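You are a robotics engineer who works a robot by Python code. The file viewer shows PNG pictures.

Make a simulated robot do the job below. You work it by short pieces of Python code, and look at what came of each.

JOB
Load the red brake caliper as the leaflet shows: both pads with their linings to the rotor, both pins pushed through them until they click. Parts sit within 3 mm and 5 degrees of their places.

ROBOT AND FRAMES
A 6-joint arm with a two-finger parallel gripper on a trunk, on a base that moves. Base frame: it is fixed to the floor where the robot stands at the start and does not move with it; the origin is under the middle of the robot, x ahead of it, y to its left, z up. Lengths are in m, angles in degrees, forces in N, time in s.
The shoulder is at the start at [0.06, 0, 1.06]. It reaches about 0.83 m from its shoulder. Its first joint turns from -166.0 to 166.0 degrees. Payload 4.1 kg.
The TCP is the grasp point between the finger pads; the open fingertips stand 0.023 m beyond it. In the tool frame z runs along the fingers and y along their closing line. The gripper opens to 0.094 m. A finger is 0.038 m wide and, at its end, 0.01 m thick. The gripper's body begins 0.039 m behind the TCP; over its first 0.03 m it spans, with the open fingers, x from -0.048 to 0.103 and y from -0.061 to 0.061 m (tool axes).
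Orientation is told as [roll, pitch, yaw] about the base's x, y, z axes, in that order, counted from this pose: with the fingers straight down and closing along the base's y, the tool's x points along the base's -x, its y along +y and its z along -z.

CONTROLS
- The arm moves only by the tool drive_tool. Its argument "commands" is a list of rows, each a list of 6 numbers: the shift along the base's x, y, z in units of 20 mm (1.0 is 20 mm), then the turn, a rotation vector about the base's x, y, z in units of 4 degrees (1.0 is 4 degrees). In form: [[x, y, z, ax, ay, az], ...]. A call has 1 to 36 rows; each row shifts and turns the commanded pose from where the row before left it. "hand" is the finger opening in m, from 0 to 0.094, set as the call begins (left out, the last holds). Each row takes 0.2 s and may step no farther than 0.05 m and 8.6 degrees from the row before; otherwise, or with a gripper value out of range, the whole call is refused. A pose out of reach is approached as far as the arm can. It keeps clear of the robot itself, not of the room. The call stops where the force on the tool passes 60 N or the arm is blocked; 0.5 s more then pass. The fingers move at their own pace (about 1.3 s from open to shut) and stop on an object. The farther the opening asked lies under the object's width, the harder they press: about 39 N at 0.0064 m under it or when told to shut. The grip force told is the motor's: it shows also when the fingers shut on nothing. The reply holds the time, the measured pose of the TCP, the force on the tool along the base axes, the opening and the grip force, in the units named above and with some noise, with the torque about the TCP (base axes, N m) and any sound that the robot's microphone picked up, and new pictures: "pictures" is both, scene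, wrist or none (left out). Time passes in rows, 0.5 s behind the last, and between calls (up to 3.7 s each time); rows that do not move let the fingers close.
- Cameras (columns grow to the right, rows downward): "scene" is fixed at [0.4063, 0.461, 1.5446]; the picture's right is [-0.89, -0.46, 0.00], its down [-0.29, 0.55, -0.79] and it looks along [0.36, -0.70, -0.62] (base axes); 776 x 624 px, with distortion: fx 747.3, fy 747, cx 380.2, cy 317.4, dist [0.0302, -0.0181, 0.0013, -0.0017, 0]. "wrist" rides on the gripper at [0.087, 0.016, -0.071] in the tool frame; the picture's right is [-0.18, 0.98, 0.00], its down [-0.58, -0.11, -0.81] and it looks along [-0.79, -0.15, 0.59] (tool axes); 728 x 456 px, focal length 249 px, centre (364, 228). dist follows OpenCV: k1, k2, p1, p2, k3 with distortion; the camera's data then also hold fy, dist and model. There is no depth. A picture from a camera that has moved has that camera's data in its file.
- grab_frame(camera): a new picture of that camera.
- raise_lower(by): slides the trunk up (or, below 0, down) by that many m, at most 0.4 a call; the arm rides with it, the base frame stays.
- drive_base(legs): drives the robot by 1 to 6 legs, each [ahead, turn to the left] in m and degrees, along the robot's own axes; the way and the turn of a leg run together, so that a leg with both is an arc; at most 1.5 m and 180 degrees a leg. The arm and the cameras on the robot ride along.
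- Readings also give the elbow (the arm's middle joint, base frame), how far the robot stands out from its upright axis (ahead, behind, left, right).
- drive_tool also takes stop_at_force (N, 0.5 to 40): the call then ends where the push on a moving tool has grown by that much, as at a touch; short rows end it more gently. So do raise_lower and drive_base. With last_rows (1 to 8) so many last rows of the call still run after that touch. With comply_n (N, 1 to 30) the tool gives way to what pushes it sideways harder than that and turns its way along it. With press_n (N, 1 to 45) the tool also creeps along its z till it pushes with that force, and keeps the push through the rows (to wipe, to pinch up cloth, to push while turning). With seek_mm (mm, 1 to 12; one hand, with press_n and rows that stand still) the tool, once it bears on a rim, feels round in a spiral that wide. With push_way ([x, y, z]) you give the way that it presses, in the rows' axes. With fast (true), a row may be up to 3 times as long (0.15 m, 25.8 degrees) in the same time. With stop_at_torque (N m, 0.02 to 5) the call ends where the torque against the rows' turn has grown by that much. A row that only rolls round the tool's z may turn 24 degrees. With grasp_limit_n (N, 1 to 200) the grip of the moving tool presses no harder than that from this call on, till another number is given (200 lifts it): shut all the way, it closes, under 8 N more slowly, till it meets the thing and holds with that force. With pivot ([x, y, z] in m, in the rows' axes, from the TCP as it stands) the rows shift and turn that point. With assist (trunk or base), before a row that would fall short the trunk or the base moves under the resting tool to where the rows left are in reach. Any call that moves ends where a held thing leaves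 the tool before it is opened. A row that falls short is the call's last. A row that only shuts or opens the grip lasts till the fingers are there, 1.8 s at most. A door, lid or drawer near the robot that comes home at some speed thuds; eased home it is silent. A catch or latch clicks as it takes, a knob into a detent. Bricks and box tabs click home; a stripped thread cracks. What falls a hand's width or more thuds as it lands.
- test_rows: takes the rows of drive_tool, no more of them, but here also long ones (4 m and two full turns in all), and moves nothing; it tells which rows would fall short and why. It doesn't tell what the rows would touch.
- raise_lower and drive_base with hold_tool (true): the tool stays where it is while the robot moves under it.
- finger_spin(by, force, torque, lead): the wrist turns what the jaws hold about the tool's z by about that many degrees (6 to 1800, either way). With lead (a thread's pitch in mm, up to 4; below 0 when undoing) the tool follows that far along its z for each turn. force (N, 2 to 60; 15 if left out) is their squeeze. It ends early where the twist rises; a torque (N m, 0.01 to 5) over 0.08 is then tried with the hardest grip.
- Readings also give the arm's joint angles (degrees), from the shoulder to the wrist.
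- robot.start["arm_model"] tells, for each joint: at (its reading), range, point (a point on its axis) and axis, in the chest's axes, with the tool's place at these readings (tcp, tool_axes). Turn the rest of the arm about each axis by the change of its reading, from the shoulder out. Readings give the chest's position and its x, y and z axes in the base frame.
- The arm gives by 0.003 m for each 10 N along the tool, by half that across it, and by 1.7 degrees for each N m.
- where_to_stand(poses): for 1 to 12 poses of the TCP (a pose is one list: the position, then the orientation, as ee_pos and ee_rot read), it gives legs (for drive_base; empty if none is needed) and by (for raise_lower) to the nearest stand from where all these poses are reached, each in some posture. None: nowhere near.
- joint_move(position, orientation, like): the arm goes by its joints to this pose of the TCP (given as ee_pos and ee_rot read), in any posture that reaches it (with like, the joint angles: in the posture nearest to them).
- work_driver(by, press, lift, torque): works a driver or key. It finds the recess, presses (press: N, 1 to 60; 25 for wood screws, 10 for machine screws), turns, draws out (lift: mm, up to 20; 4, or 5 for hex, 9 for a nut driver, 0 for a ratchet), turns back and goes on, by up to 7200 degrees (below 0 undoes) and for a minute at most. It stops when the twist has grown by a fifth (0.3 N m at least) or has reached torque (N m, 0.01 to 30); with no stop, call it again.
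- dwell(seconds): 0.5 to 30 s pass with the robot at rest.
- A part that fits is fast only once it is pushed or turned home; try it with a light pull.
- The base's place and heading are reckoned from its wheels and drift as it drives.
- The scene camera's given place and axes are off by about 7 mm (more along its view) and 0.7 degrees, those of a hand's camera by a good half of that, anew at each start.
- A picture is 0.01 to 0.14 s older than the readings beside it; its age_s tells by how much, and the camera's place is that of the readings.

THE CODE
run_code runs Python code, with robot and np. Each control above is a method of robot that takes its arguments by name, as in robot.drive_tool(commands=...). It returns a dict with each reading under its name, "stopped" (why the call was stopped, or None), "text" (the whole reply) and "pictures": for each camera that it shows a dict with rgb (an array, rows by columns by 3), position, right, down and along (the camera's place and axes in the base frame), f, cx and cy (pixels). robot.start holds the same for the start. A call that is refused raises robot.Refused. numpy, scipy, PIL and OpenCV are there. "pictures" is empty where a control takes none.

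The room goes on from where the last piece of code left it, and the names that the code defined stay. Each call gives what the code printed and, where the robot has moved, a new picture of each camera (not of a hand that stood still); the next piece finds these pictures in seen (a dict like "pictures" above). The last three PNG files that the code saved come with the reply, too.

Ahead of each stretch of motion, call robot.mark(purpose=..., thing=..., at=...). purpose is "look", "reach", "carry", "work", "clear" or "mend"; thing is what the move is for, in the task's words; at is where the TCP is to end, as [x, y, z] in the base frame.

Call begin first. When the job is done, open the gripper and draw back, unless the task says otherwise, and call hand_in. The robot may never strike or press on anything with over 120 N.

Request:
begin()

```text
The code runs in /workdir/runs/start0.
time: 0.0
ee_pos: [0.4692, -0.15, 1.1616]
ee_rot: [0.0, 0.0, 0.0]
force: [-0.3, 0.8, 0.7]
ft_torque: [-0.01, -0.02, 0.0]
width: 0.094
gripper_force: 0.0
joint angles: [20.0, 11.4, 0.0, 88.2, 0.0, 80.5, -20.0]
elbow: [0.151, -0.0316, 1.3595]
trunk travel left (down, up): [-0.49, 0.1]
robot x, y, heading: [0.0005, 0.0011, 0.1]
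stands out: [0.517, 0.255, 0.268, 0.268]
chest position: [-0.0015, -0.0004, 1.0597]
chest axes: [[1.0, 0.0, 0.0], [0.0, 1.0, 0.0], [0.0, 0.0, 1.0]]
at 0 s; pictures: scene, wrist
```

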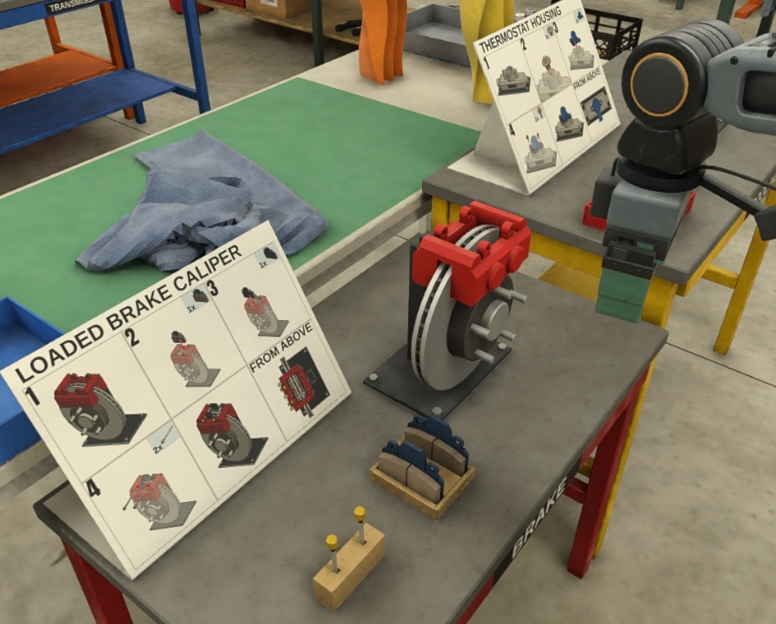

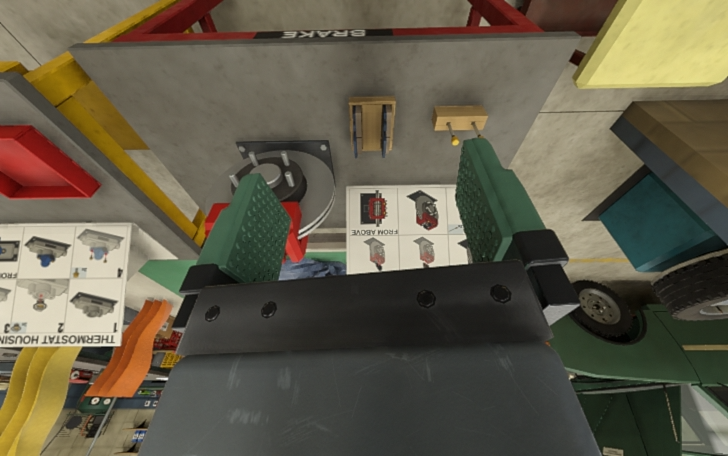

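```python
from PIL import Image
import cv2, json
st=robot.start
print(st.keys())
for k,v in st['pictures'].items():
    print(k,{a:b for a,b in v.items() if a!='rgb'})
print(st['arm_model'])
def crop(p,box,s,name):
    im=Image.fromarray(p['rgb'] if isinstance(p,dict) else p).crop(box)
    im=im.resize((int(im.width*s),int(im.height*s)),Image.BICUBIC); im.save(name)
S0=st['pictures']['scene'];W0=st['pictures']['wrist']
crop(S0,(0,210,370,590),3.5,'a.png')
crop(S0,(350,180,560,430),5,'b.png')
crop(S0,(290,400,500,620),5,'c.png')
```

```text
dict_keys(['stopped', 'text', 'time', 'ee_pos', 'ee_rot', 'force', 'ft_torque', 'width', 'gripper_force', 'joint angles', 'elbow', 'trunk travel left (down, up)', 'robot x, y, heading', 'stands out', 'chest position', 'chest axes', 'pictures', 'arm_model'])
scene {'position': array([0.4063, 0.461 , 1.5446]), 'right': array([-0.8875, -0.4608,  0.    ]), 'down': array([-0.2854,  0.5496, -0.7851]), 'along': array([ 0.3618, -0.6968, -0.6193]), 'f': 747.3, 'cx': 380.2, 'cy': 317.4, 'fy': 747.0, 'dist': array([ 0.0302, -0.0181,  0.0013, -0.0017,  0.    ]), 'model': 'radial', 'age_s': 0.041}
wrist {'position': array([ 0.3821, -0.1332,  1.231 ]), 'right': array([1.838e-01, 9.830e-01, 5.000e-04]), 'down': array([ 0.5816, -0.1091,  0.806 ]), 'along': array([ 0.7924, -0.1479, -0.5918]), 'f': 249.2, 'cx': 364.0, 'cy': 228.0, 'age_s': 0.038}
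{'at': [19.99, 11.37, 0.0, 88.17, 0.0, 80.45, -19.99], 'range': [[-164.0, 164.0], [-84.0, 118.0], [0.0, 0.0], [2.0, 147.0], [-164.0, 164.0], [-115.0, 115.0], [-172.0, 172.0]], 'point': [[0.06, 0.0, -0.1608], [0.06, 0.0, 0.0001], [0.0774, -0.0063, 0.0919], [0.1512, -0.0332, 0.299], [0.2568, -0.0716, 0.3168], [0.469, -0.1488, 0.2789], [0.469, -0.1488, 0.2089]], 'axis': [[0.0, 0.0, -1.0], [0.3419, 0.9397, 0.0], [0.0, 0.0, 0.0], [0.3419, 0.9397, 0.0], [0.9267, -0.3372, -0.1658], [0.3419, 0.9397, 0.0], [0.0, -0.0001, -1.0]], 'slides': [False, False, False, False, False, False, False], 'tcp': [0.4691, -0.1489, 0.1019], 'tool_axes': [[-1.0, 0.0001, 0.0], [0.0001, 1.0, -0.0001], [0.0, -0.0001, -1.0]]}
at 0 s; pictures: a.png, b.png, c.png
```

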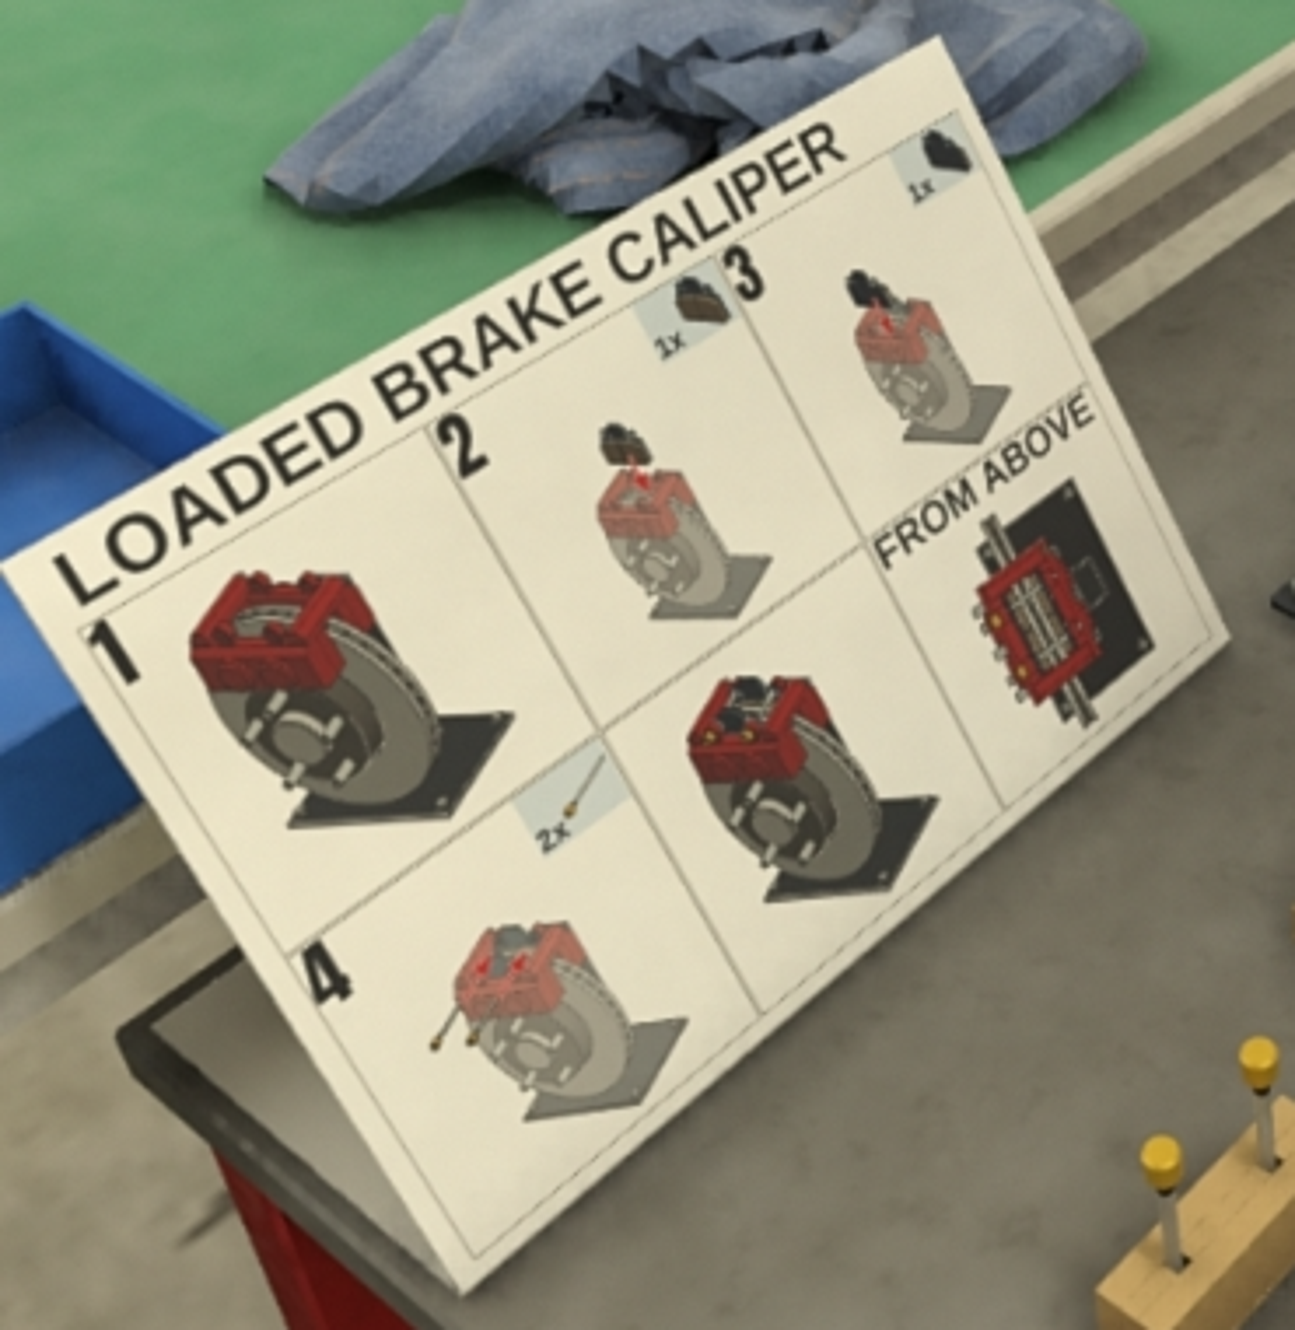

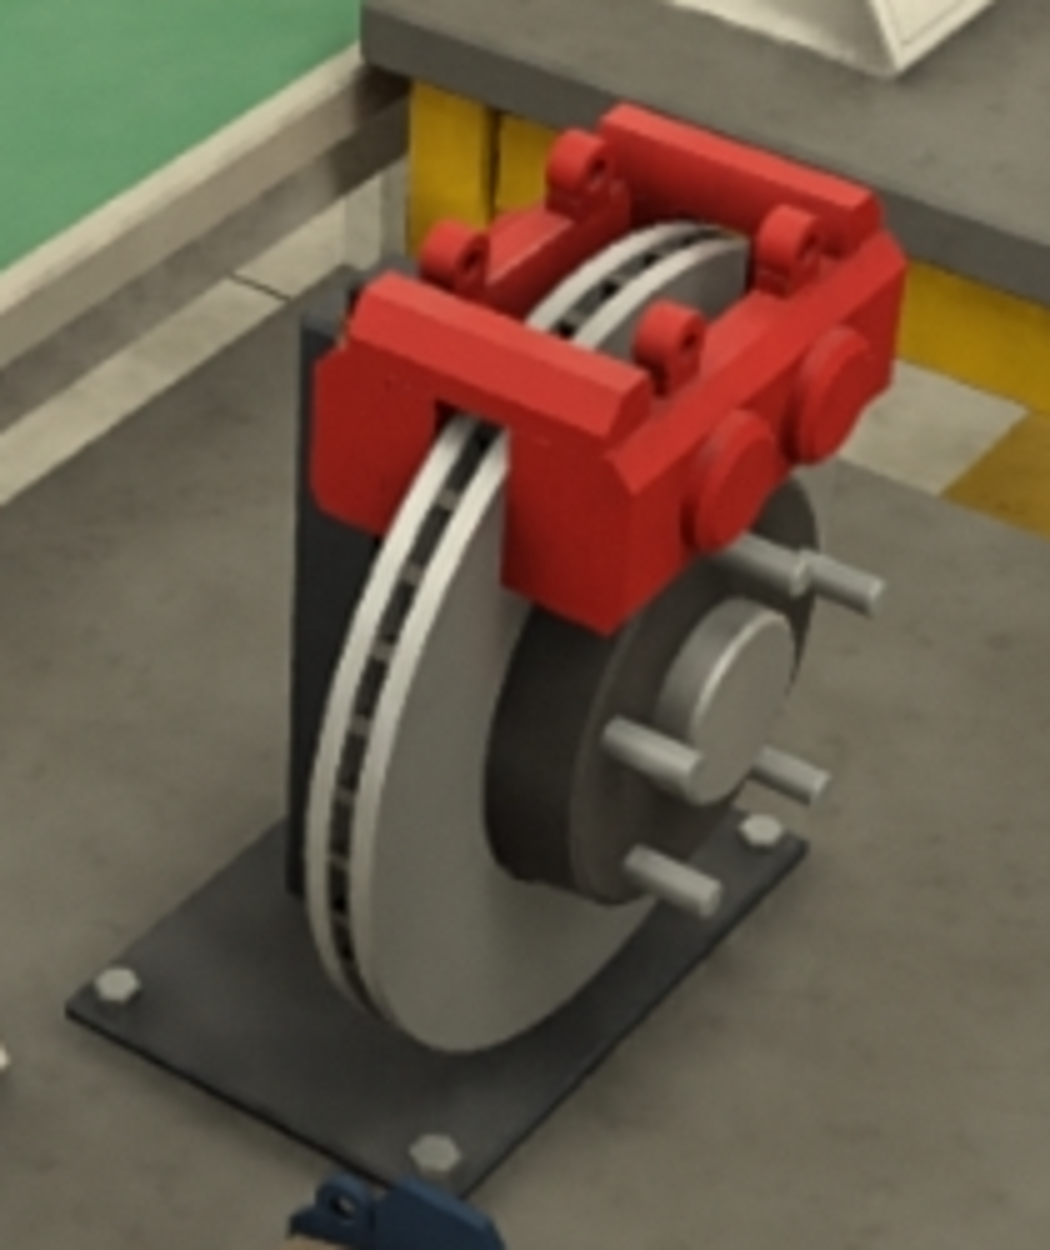

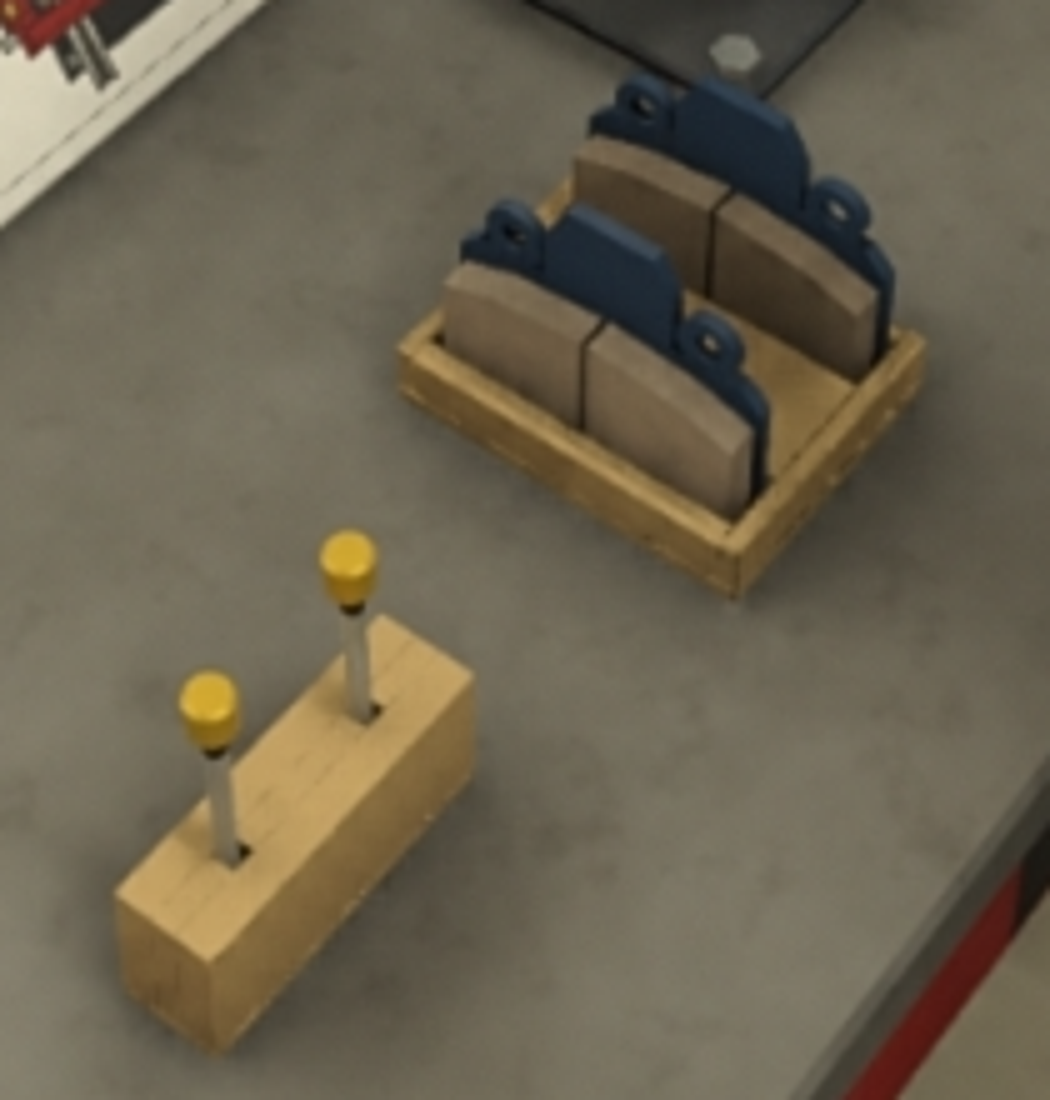

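```python
def grab(cam,n=6):
    acc=None
    for i in range(n):
        r=robot.grab_frame(camera=cam)
        p=r['pictures'][cam]
        acc=p['rgb'].astype(float) if acc is None else acc+p['rgb']
    p=dict(p); p['rgb']=np.clip(acc/n+0.5,0,255).astype(np.uint8)
    p['r']={k:v for k,v in r.items() if k!='pictures'}
    return p
S0=grab('scene',8);W0=grab('wrist',8)
print(S0['r'])
print({a:b for a,b in W0.items() if a not in('rgb','r')})
src=np.float32([[0,372],[268.5,220.5],[351.5,392],[132,580]])
dst=np.float32([[0,0],[1800,0],[1800,1300],[0,1300]])
H=cv2.getPerspectiveTransform(src,dst)
Image.fromarray(cv2.warpPerspective(S0['rgb'],H,(1800,1300),flags=cv2.INTER_CUBIC)).save('a.png')
crop(W0,(180,70,520,290),4.5,'b.png')
```

```text
{'stopped': None, 'text': 'taken', 'taken': ''}
{'position': array([ 0.3821, -0.1332,  1.231 ]), 'right': array([1.838e-01, 9.830e-01, 5.000e-04]), 'down': array([ 0.5816, -0.1091,  0.806 ]), 'along': array([ 0.7924, -0.1479, -0.5918]), 'f': 249.2, 'cx': 364.0, 'cy': 228.0, 'age_s': 0.038}
at 0 s; pictures: a.png, b.png
```

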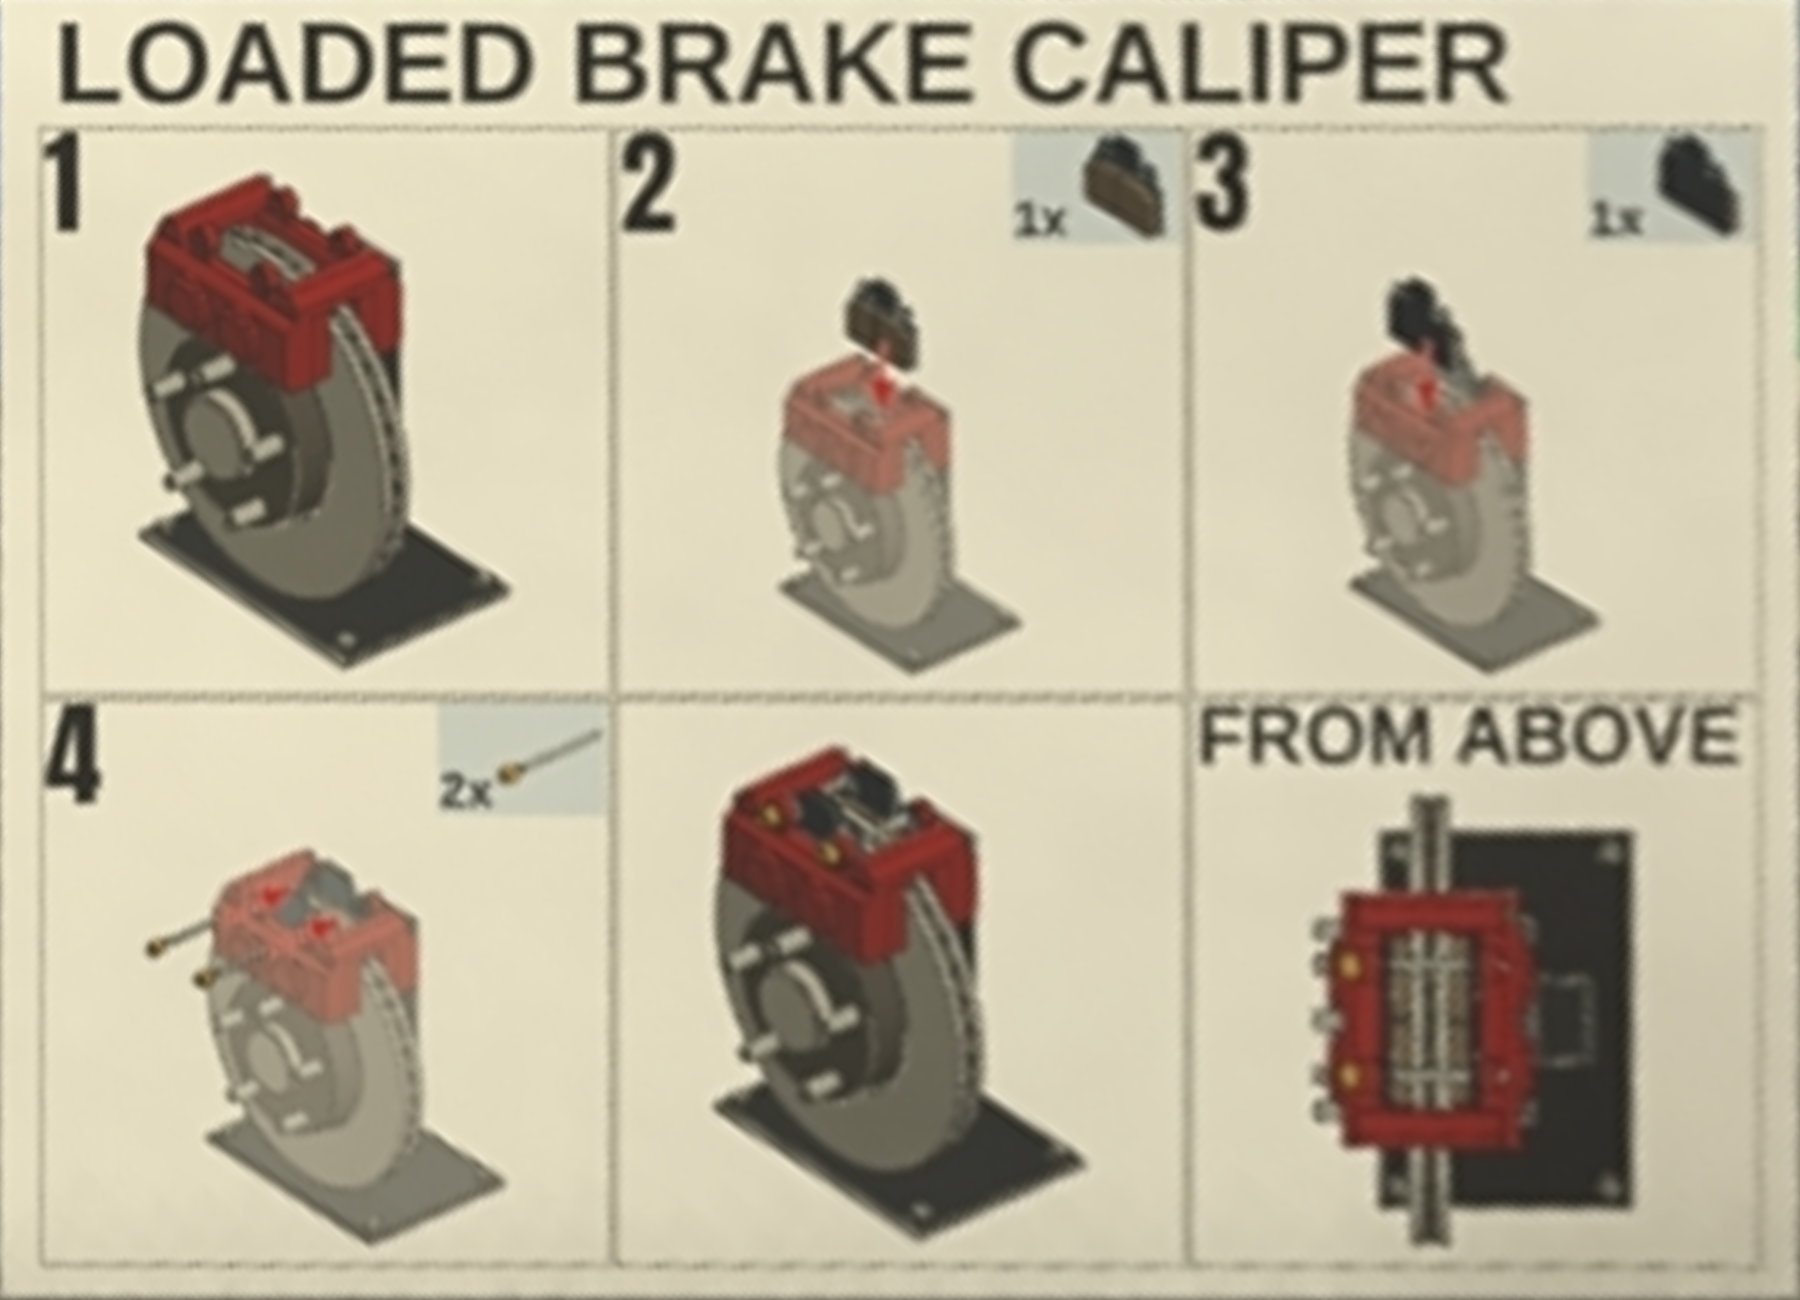

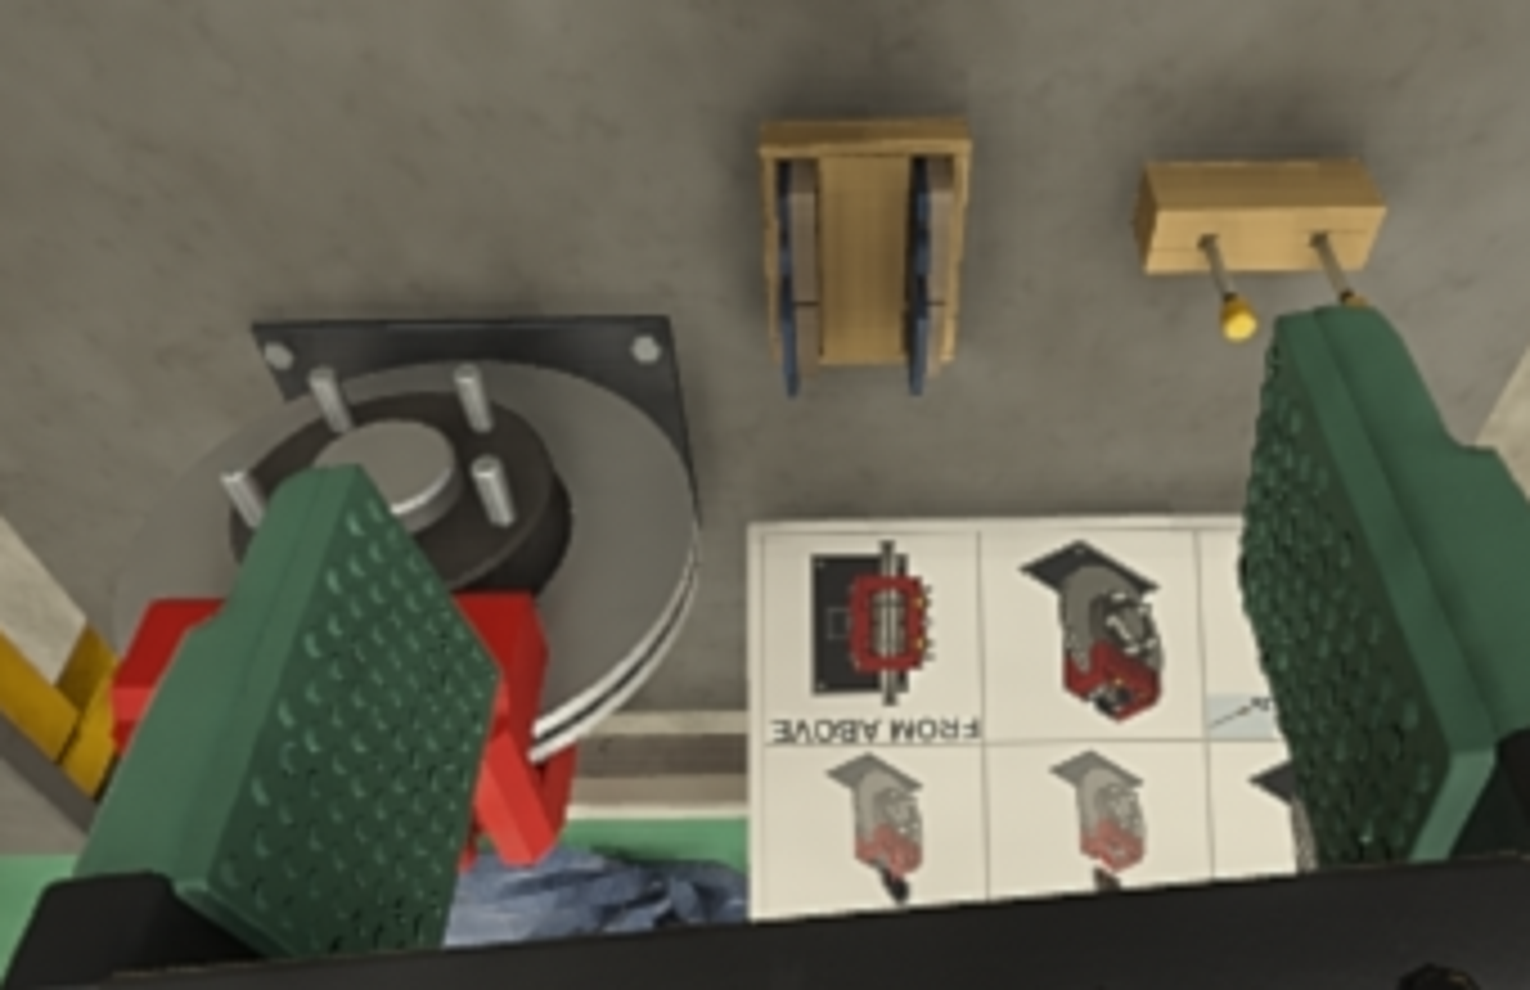

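```python
from scipy.spatial.transform import Rotation as Rot
from scipy.optimize import least_squares
np.set_printoptions(precision=4,suppress=True,linewidth=150)
def KD(p):
    K=np.array([[p['f'],0,p['cx']],[0,p.get('fy',p['f']),p['cy']],[0,0,1.]])
    return K,np.array(p.get('dist',np.zeros(5)),float)
def RC(p):
    R=np.array([p['right'],p['down'],p['along']]);u,s,v=np.linalg.svd(R);return u@v
def ray(p,uv):
    K,D=KD(p)
    x=cv2.undistortPoints(np.array([[uv]],float),K,D)[0,0]
    d=RC(p).T@np.array([x[0],x[1],1]);return np.array(p['position']),d/np.linalg.norm(d)
def proj(p,X):
    K,D=KD(p);X=np.atleast_2d(np.array(X,float))
    Xc=(X-p['position'])@RC(p).T
    return cv2.projectPoints(Xc,np.zeros(3),np.zeros(3),K,D)[0][:,0]
def tri(obs):
    A=np.zeros((3,3));b=np.zeros(3);rs=[ray(p,uv) for p,uv in obs]
    for o,d in rs:
        M=np.eye(3)-np.outer(d,d);A+=M;b+=M@o
    X=np.linalg.solve(A,b)
    return X,np.array([np.linalg.norm(np.cross(X-o,d)) for o,d in rs])
def onz(p,uv,z):
    o,d=ray(p,uv);return o+d*(z-o[2])/d[2]
def un(box,s,u,v): return (box[0]+u/s-0.5,box[1]+v/s-0.5)
sb=lambda u,v:un((350,180),5,u,v); sc=lambda u,v:un((290,400),5,u,v); wb=lambda u,v:un((180,70),4.5,u,v)
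pairs={'boltFL':(sb(435,1152),wb(645,349)),'boltFR':(sb(761,829),wb(279,355)),
'pin1':(sc(348,550),wb(1240,326)),'hole1':(sc(362,714),wb(1208,242)),'hole2':(sc(230,858),wb(1320,239)),
'blkA':(sc(476,677),wb(1155,208)),'blkB':(sc(212,960),wb(1386,206)),'blkC':(sc(382,614),wb(1144,272)),
'trayFL':(sc(737,549),wb(971,141)),'trayFR':(sc(926,338),wb(759,144)),'leaf':((351.5,392),wb(749,524)),
'calFLbot':(sb(607,634),wb(530,594))}
for k,(a,b) in pairs.items(): print(k,*tri([(S0,a),(W0,b)]))
```

```text
boltFL [ 0.7024 -0.2867  0.7435] [0.0062 0.0062]
boltFR [ 0.6637 -0.4607  0.7558] [0.0069 0.0069]
pin1 [ 0.6844 -0.0167  0.8261] [0.0036 0.0036]
hole1 [ 0.6829 -0.0173  0.764 ] [0.0047 0.0047]
hole2 [0.6914 0.0316 0.7635] [0.0043 0.0043]
blkA [ 0.6637 -0.0409  0.7618] [0.0046 0.0046]
blkB [0.681 0.057 0.764] [0.0036 0.0036]
blkC [ 0.6921 -0.0449  0.7647] [0.0048 0.0048]
trayFL [ 0.6267 -0.1167  0.7469] [0.0053 0.0053]
trayFR [ 0.6101 -0.2058  0.7472] [0.0062 0.0062]
leaf [ 0.836  -0.2658  0.7386] [0.0054 0.0054]
calFLbot [ 0.6659 -0.2989  0.9429] [0.0047 0.0047]
at 0 s; pictures: none, as the robot has not moved
```

```python
zt=0.73
for uv in [(668,331),(560,475),(447,624),(34,503)]: print('S',onz(S0,uv,zt))
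for uv in [(69,48),(580,36),(330,42)]: print('W',onz(W0,uv,zt))
print('leg foot',onz(S0,(580,577),0), 'yellow', onz(S0,(722,353),0), onz(S0,(597,556),0))
for z in (1.0,1.01,1.02):
    print([onz(S0,sb(*uv),z) for uv in [(686,345),(806,250),(472,262),(595,168)]])
poses=[[0.68,-0.14,0.82,0,0,-10],[0.67,-0.2,0.82,0,0,-10],[0.745,-0.385,1.14,0,0,80],[0.745,-0.385,1.04,0,0,80],[0.70,-0.375,1.14,0,0,-100],[0.69,0.03,0.83,0,0,-10],[0.55,-0.31,1.02,0,-90,-10],[0.66,-0.41,1.02,0,-90,-10]]
print(robot.where_to_stand(poses=poses)['text'])
crop(S0,(440,230,776,624),3,'a.png')
crop(W0,(0,0,728,200),2.5,'b.png')
```

```text
S [ 0.4264 -0.6502  0.73  ]
S [ 0.4984 -0.2575  0.73  ]
S [0.5504 0.0157 0.73  ]
S [1.1069 0.1097 0.73  ]
W [ 0.4481 -0.659   0.73  ]
W [0.5902 0.1925 0.73  ]
W [ 0.522  -0.2174  0.73  ]
leg foot [ 0.4528 -0.631   0.    ] yellow [ 0.2739 -1.6121  0.    ] [ 0.4323 -0.7044  0.    ]
[array([ 0.6668, -0.3488,  1.    ]), array([ 0.6548, -0.4092,  1.    ]), array([ 0.7342, -0.3609,  1.    ]), array([ 0.7234, -0.4238,  1.    ])]
[array([ 0.6621, -0.334 ,  1.01  ]), array([ 0.6502, -0.3932,  1.01  ]), array([ 0.7282, -0.3458,  1.01  ]), array([ 0.7176, -0.4075,  1.01  ])]
[array([ 0.6573, -0.3191,  1.02  ]), array([ 0.6456, -0.3773,  1.02  ]), array([ 0.7222, -0.3307,  1.02  ]), array([ 0.7117, -0.3913,  1.02  ])]
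legs: [[0.0, -14.0], [0.3092, 0.0], [0.0, 29.0]]
by: 0.1
at 0 s; pictures: scene, wrist, a.png, b.png
```

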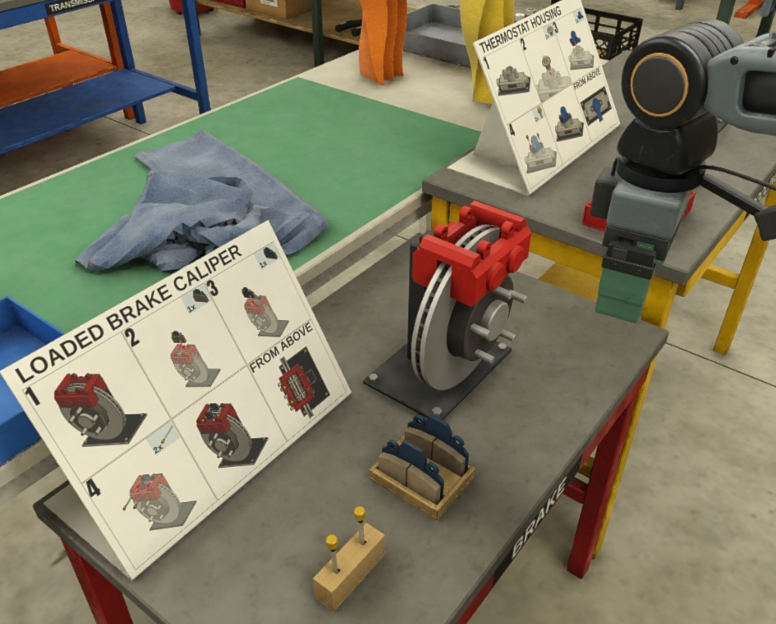

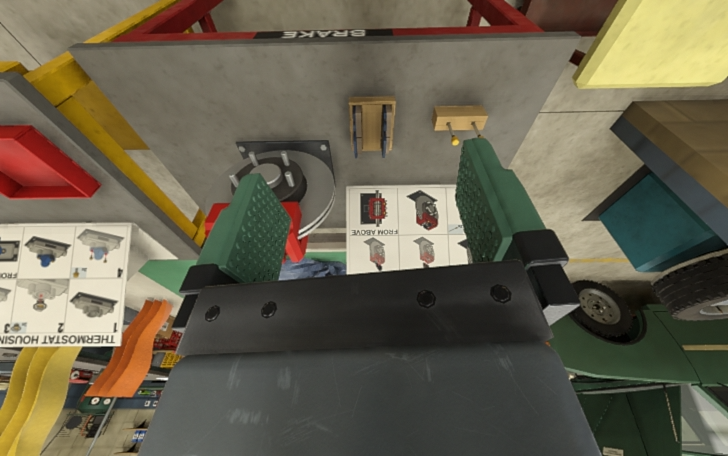

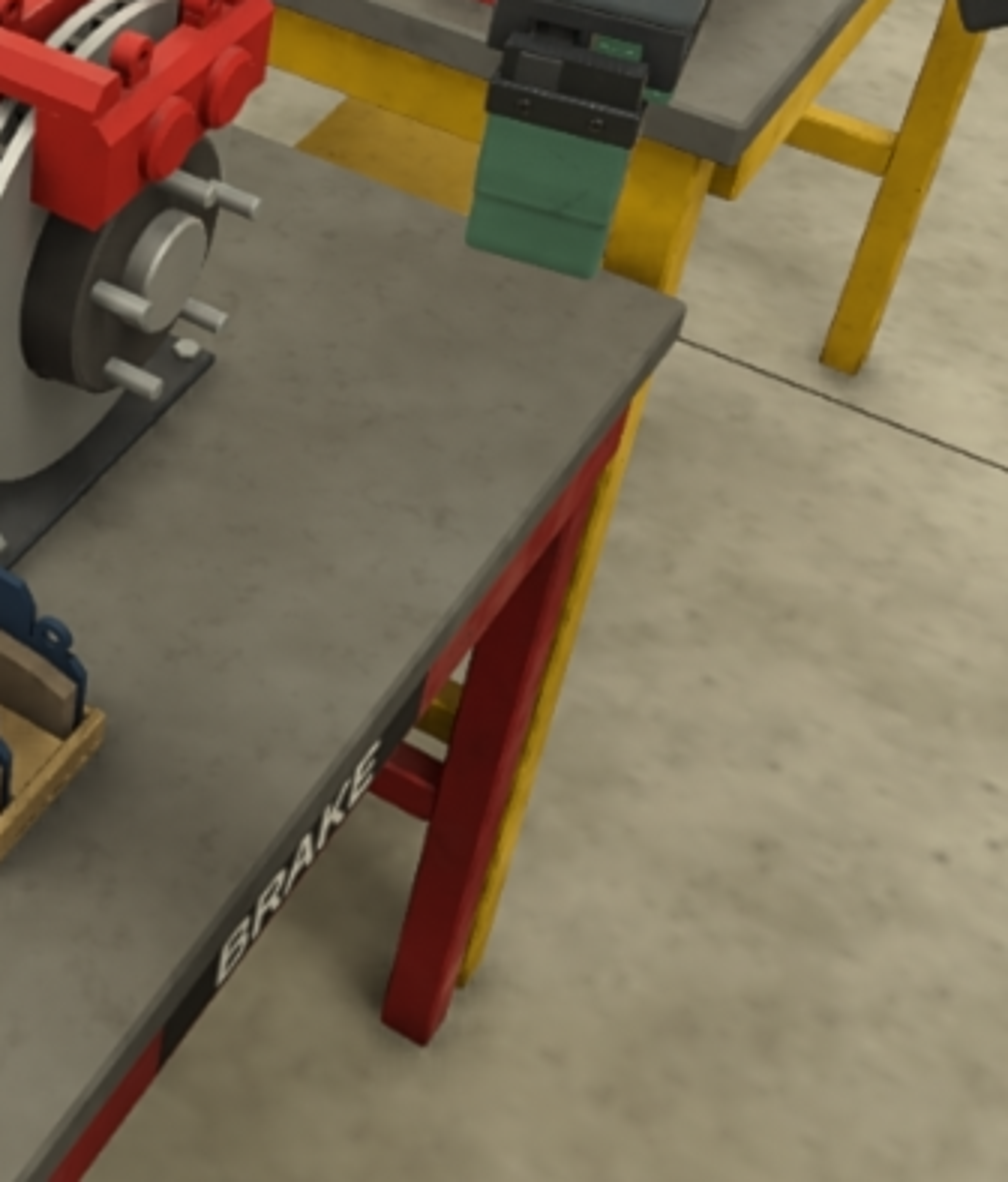

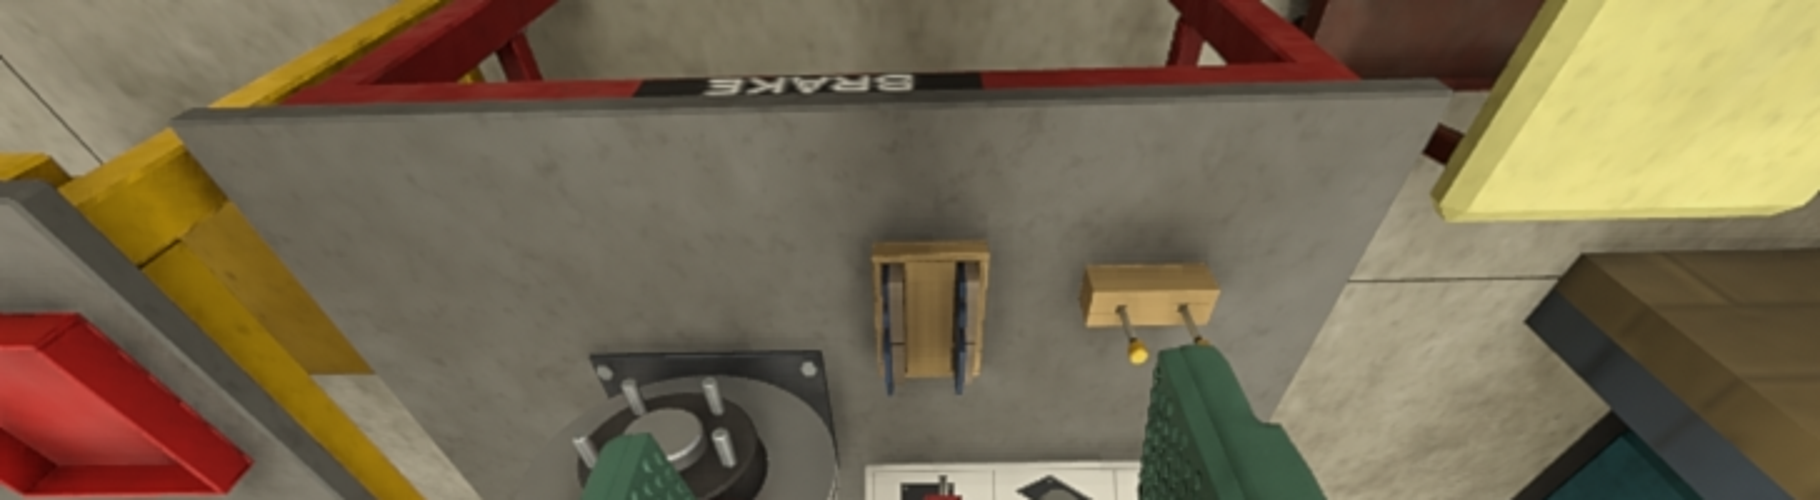

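```python
AM=st['arm_model'];q0=np.array(AM['at']);PT=np.array(AM['point']);AX=np.array(AM['axis']);RG=np.array(AM['range'])
R00=np.diag([-1.,1,-1])
def Rof(rpy): return Rot.from_euler('xyz',rpy,degrees=True).as_matrix()@R00
def rpyof(R): return Rot.from_matrix(R@R00).as_euler('xyz',degrees=True)
def rv(ax,deg): ax=np.array(ax,float);return Rot.from_rotvec(ax/np.linalg.norm(ax)*np.radians(deg)).as_matrix()
J=[0,1,3,4,5,6]
def fk(q):
    p=np.array(AM['tcp']);R=np.array(AM['tool_axes']).T
    for j in J[::-1]:
        Q=rv(AX[j],q[j]-q0[j]);p=PT[j]+Q@(p-PT[j]);R=Q@R
    return p,R
def ik(p,R,base,seed):
    B=rv([0,0,1],base[2]);pc=B.T@(np.array(p)-[base[0],base[1],base[3]]);Rc=B.T@R
    def f(x):
        q=np.zeros(7);q[J]=x;a,b=fk(q);return np.r_[(a-pc)*5,Rot.from_matrix(b@Rc.T).as_rotvec()]
    s=least_squares(f,np.clip(np.array(seed,float)[J],RG[J,0]+.1,RG[J,1]-.1),bounds=(RG[J,0],RG[J,1]))
    q=np.zeros(7);q[J]=s.x;return q,np.linalg.norm(s.fun)
Z=np.array([0,0,1.])
Rup=rv(Z,-10.5)@np.array([[0,0,1],[0,-1,0],[1,0,0.]])  # tool x up, z ahead
Rdn=rv(Z,-10.5)@Rof([0,-90,0])
def arc(d,a):
    a_=np.radians(a);return d*np.sin(a_)/a_,d*(1-np.cos(a_))/a_,a
for base in [(*arc(0.24,-35),1.06),(*arc(0.25,-50),1.06),(0.21,-0.12,-30,1.06)]:
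    print(np.round(base,3))
    for n,p,R,seed in [('pad',[0.68,-0.14,0.82],Rof([0,0,-10]),q0),('farhi',[0.715,-0.375,1.14],Rof([0,0,80]),q0),('far',[0.715,-0.375,1.04],Rof([0,0,80]),q0),('near',[0.675,-0.37,1.04],Rof([0,0,-100]),q0),('pin',[0.69,0.03,0.83],Rof([0,0,-100]),q0),
      ('upL0',[0.53,-0.31,1.02],Rup,[40,0,0,130,-100,60,0]),('upL1',[0.64,-0.335,1.02],Rup,[40,0,0,130,-100,60,0]),('upR0',[0.52,-0.37,1.02],Rup,[40,0,0,130,-100,60,0]),('upR1',[0.63,-0.395,1.02],Rup,[40,0,0,130,-100,60,0]),
      ('upL0b',[0.53,-0.31,1.02],Rup,[40,0,0,130,100,60,0]),('upL1b',[0.64,-0.335,1.02],Rup,[40,0,0,130,100,60,0]),('upR1b',[0.63,-0.395,1.02],Rup,[40,0,0,130,100,60,0]),('dnL0',[0.53,-0.31,1.02],Rdn,[40,0,0,130,100,60,-100])]:
        q,e=ik(p,R,base,seed);print('  ',n,q.round(0),round(e,3))
```

```text
[  0.225  -0.071 -35.      1.06 ]
   pad [-30.  39.   0. 115.   0.  27.   5.] 0.0
   farhi [  -4.   28.    0.   69.    0.   83. -111.] 0.0
   far [  -4.   31.    0.   81.    0.   68. -111.] 0.0
   near [-2. 24.  0. 92.  0. 64. 67.] 0.0
   pin [-53.  40.   0. 108.   0.  32. 118.] 0.0
   upL0 [ -12.   42.    0.  147. -164.  115.    7.] 0.715
   upL1 [ -15.   18.    0.  147. -164.   74.   -4.] 0.487
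   upR0 [  -4.   33.    0.  147. -164.  100.    3.] 0.773
   upR1 [  -8.   20.    0.  142. -164.   69.   -6.] 0.608
   upL0b [ 33.  24.   0. 147. 114.  88.   9.] 0.237
   upL1b [ 11.  22.   0. 143. 144.  78.   9.] 0.0
   upR1b [ 20.  26.   0. 135. 134.  76.  14.] 0.0
   dnL0 [  33.   24.    0.  147.  114.   88. -172.] 0.238
[  0.219  -0.102 -50.      1.06 ]
   pad [-51.  40.   0. 111.   0.  29.  11.] 0.0
   farhi [ -24.   26.    0.   71.    0.   83. -106.] 0.0
   far [ -24.   30.    0.   83.    0.   67. -106.] 0.0
   near [-22.  23.   0.  94.   0.  64.  72.] 0.0
   pin [-72.  44.   0. 101.   0.  35. 122.] 0.0
   upL0 [ -33.   43.    0.  147. -164.  115.    6.] 0.653
   upL1 [ -35.   19.    0.  147. -164.   75.   -4.] 0.39
   upR0 [ -25.   38.    0.  147. -164.  108.    5.] 0.706
   upR1 [ -28.   19.    0.  144. -164.   72.   -5.] 0.515
   upL0b [ 10.  27.   0. 147. 119.  91.   5.] 0.356
   upL1b [-13.  21.   0. 146. 153.  78.   6.] 0.0
   upR1b [ -3.  24.   0. 139. 142.  76.  10.] 0.0
   dnL0 [  10.   25.    0.  147.  118.   89. -172.] 0.358
[  0.21  -0.12 -30.     1.06]
   pad [-31.  40.   0. 112.   0.  28.  11.] 0.0
   farhi [  -4.   26.    0.   72.    0.   82. -106.] 0.0
   far [  -4.   29.    0.   84.    0.   67. -106.] 0.0
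   near [-2. 22.  0. 95.  0. 63. 72.] 0.0
   pin [-53.  43.   0. 101.   0.  35. 123.] 0.0
   upL0 [ -13.   43.    0.  147. -164.  115.    6.] 0.665
   upL1 [ -15.   19.    0.  147. -164.   76.   -4.] 0.391
   upR0 [  -5.   40.    0.  147. -164.  111.    6.] 0.716
   upR1 [  -8.   19.    0.  145. -164.   72.   -5.] 0.515
   upL0b [ 31.  27.   0. 147. 117.  92.   5.] 0.369
   upL1b [  7.  20.   0. 146. 153.  78.   6.] 0.0
   upR1b [ 18.  23.   0. 140. 142.  77.  10.] 0.0
   dnL0 [  31.   25.    0.  147.  116.   89. -172.] 0.371
at 0 s; pictures: none, as the robot has not moved
```

```python
sd=[40,0,0,130,100,60,0]
for base in [(*arc(0.20,-20),1.06),(*arc(0.22,-10),1.06),(*arc(0.24,-5),1.06),(*arc(0.21,-15),1.16),(*arc(0.19,-35),1.16)]:
    print(np.round(base,3))
    for n,p,R,seed in [('pad',[0.68,-0.14,0.82],Rof([0,0,-10]),q0),('farhi',[0.72,-0.385,1.14],Rof([0,0,80]),q0),('far',[0.72,-0.385,1.03],Rof([0,0,80]),q0),('pin',[0.69,0.03,0.83],Rof([0,0,-100]),q0),
      ('upL0b',[0.53,-0.31,1.01],Rup,sd),('upL1b',[0.64,-0.335,1.01],Rup,sd),('upR0b',[0.52,-0.37,1.01],Rup,sd),('upR1b',[0.63,-0.395,1.01],Rup,sd)]:
        q,e=ik(p,R,base,seed);print('  ',n,q.round(0),round(e,3))
```

```text
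[  0.196  -0.035 -20.      1.06 ]
   pad [ -9.  42.   0. 108.   0.  30.  -1.] 0.0
   farhi [  15.   42.    0.   45.    0.   93. -115.] 0.0
   far [  15.   43.    0.   63.    0.   74. -115.] 0.0
   pin [-31.  41.   0. 106.   0.  33. 111.] 0.0
   upL0b [ 45.  23.   0. 147. 124.  84.   8.] 0.017
   upL1b [ 29.  29.   0. 132. 140.  75.  12.] 0.0
   upR0b [ 52.  26.   0. 138. 118.  82.  14.] 0.0
   upR1b [ 36.  33.   0. 123. 131.  74.  18.] 0.0
[  0.219  -0.019 -10.      1.06 ]
   pad [  5.  40.   0. 112.   0.  28.  -5.] 0.0
   farhi [  29.   41.    0.   48.    0.   91. -119.] 0.0
   far [  29.   42.    0.   65.    0.   73. -119.] 0.0
   pin [-18.  38.   0. 113.   0.  29. 108.] 0.0
   upL0b [ 63.  23.   0. 145. 117.  85.  10.] 0.0
   upL1b [ 45.  29.   0. 131. 133.  76.  14.] 0.0
   upR0b [ 68.  28.   0. 134. 112.  83.  17.] 0.0
   upR1b [ 52.  34.   0. 121. 126.  75.  20.] 0.0
[ 0.24 -0.01 -5.    1.06]
   pad [ 13.  38.   0. 116.   0.  26.  -8.] 0.0
   farhi [  36.   39.    0.   52.    0.   90. -121.] 0.0
   far [  36.   40.    0.   68.    0.   72. -121.] 0.0
   pin [-12.  36.   0. 118.   0.  26. 107.] 0.0
   upL0b [ 73.  24.   0. 144. 112.  85.  12.] 0.0
   upL1b [ 55.  29.   0. 131. 129.  77.  15.] 0.0
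   upR0b [ 77.  29.   0. 132. 108.  84.  18.] 0.0
   upR1b [ 61.  34.   0. 121. 122.  76.  21.] 0.0
[  0.208  -0.027 -15.      1.16 ]
   pad [ -2.  56.   0. 104.   0.  19.  -3.] 0.0
   farhi [  22.   42.    0.   64.    0.   75. -117.] 0.0
   far [  22.   48.    0.   71.    0.   61. -117.] 0.0
   pin [-25.  55.   0. 104.   0.  21. 110.] 0.0
   upL0b [ 54.  46.   0. 140. 121.  93.  -5.] 0.0
   upL1b [ 37.  48.   0. 126. 138.  85.   4.] 0.0
   upR0b [ 60.  47.   0. 130. 116.  89.   2.] 0.0
   upR1b [ 44.  50.   0. 117. 131.  82.  10.] 0.0
[  0.178  -0.056 -35.      1.16 ]
   pad [-29.  59.   0.  97.   0.  24.   4.] 0.0
   farhi [  -4.   43.    0.   62.    0.   76. -111.] 0.0
   far [  -4.   49.    0.   69.    0.   61. -111.] 0.0
   pin [-50.  60.   0.  92.   0.  28. 115.] 0.0
   upL0b [ 21.  47.   0. 144. 135.  97.  -7.] 0.0
   upL1b [  7.  48.   0. 127. 149.  86.   2.] 0.0
   upR0b [ 29.  47.   0. 136. 126.  91.  -2.] 0.0
   upR1b [ 15.  49.   0. 120. 140.  82.   6.] 0.0
at 0 s; pictures: none, as the robot has not moved
```

```python
robot.mark(purpose="reach",thing="first brake pad",at=[0.704,-0.15,1.16])
r=robot.drive_base(legs=[[0.235,0]])
print(r['text'])
S1=grab('scene',8);W1=grab('wrist',8)
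for p in (S1,W1): print({a:b for a,b in p.items() if a not in('rgb','r')})
last=r
```

```text
time: 2.1
ee_pos: [0.7098, -0.1489, 1.1613]
ee_rot: [0.0, 0.0, 0.0]
force: [-0.3, 0.4, -0.2]
ft_torque: [0.01, -0.03, 0.02]
width: 0.094
gripper_force: 0.1
joint angles: [20.0, 11.4, 0.0, 88.2, 0.0, 80.5, -20.0]
elbow: [0.3886, -0.0327, 1.3594]
trunk travel left (down, up): [-0.49, 0.1]
robot x, y, heading: [0.2388, -0.0009, 0.2]
stands out: [0.517, 0.255, 0.268, 0.268]
chest position: [0.24, -0.0001, 1.0594]
chest axes: [[1.0, -0.0006, 0.0002], [0.0006, 1.0, 0.0], [-0.0002, 0.0, 1.0]]
{'position': array([0.4063, 0.461 , 1.5446]), 'right': array([-0.8875, -0.4608,  0.    ]), 'down': array([-0.2854,  0.5496, -0.7851]), 'along': array([ 0.3618, -0.6968, -0.6193]), 'f': 747.3, 'cx': 380.2, 'cy': 317.4, 'fy': 747.0, 'dist': array([ 0.0302, -0.0181,  0.0013, -0.0017,  0.    ]), 'model': 'radial', 'age_s': 0.047}
{'position': array([ 0.6211, -0.1341,  1.2318]), 'right': array([ 0.1849,  0.9828, -0.0012]), 'down': array([ 0.5821, -0.1086,  0.8059]), 'along': array([ 0.7918, -0.1497, -0.5921]), 'f': 249.2, 'cx': 364.0, 'cy': 228.0, 'age_s': 0.045}
at 2 s; pictures: scene, wrist
```

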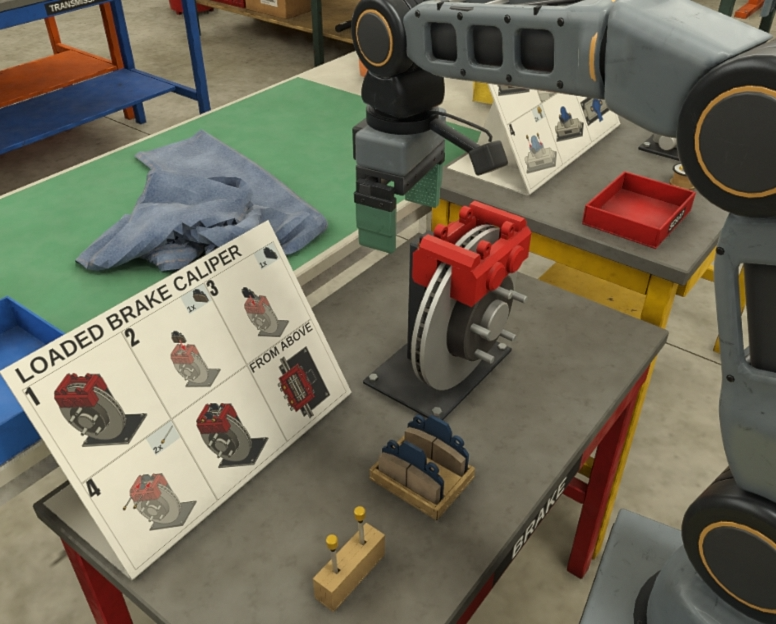

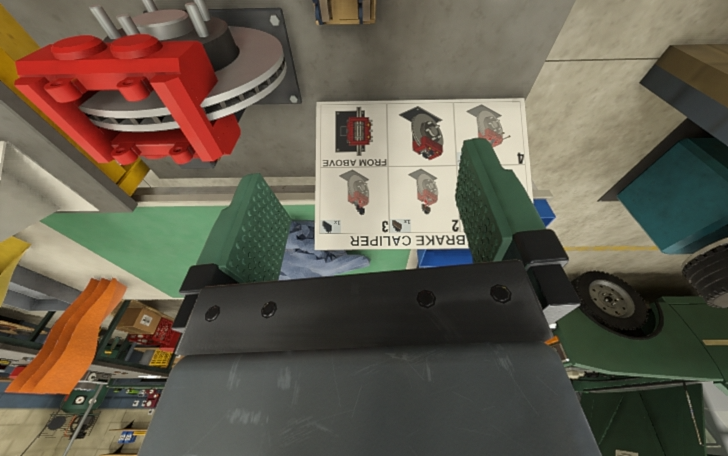

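```python
from PIL import ImageDraw
def zoom(p,box,s,pts=None,lines=None,gamma=1.0,grid=10):
    a=p['rgb']
    if gamma!=1: a=(255*(a/255.)**gamma).astype(np.uint8)
    im=Image.fromarray(a).crop(box);im=im.resize((int(im.width*s),int(im.height*s)),Image.BICUBIC)
    d=ImageDraw.Draw(im)
    T=lambda u,v:((u+0.5-box[0])*s,(v+0.5-box[1])*s)
    if grid:
        for u in range(-(-box[0]//grid)*grid,box[2],grid):
            x,_=T(u,0);d.line([x,0,x,8],fill='cyan');d.text((x+2,8),str(u),fill='cyan')
            for v in range(-(-box[1]//grid)*grid,box[3],grid):
                x,y=T(u,v);d.rectangle([x-.5,y-.5,x+.5,y+.5],fill='cyan')
        for v in range(-(-box[1]//grid)*grid,box[3],grid):
            _,y=T(0,v);d.line([0,y,8,y],fill='cyan');d.text((10,y-5),str(v),fill='cyan')
    if pts is not None:
        for u,v in pts:
            x,y=T(u,v);d.line([x-5,y,x+5,y],fill='lime');d.line([x,y-5,x,y+5],fill='lime')
    if lines is not None:
        for L in lines: d.line([T(u,v) for u,v in L],fill='lime')
    return im
zoom(W1,(0,0,170,180),9,gamma=.8).save('a.png')
zoom(W1,(150,0,330,180),8,gamma=.8).save('b.png')
zoom(S0,(405,190,540,315),11,gamma=.8).save('c.png')
```

```text
at 2 s; pictures: a.png, b.png, c.png
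```

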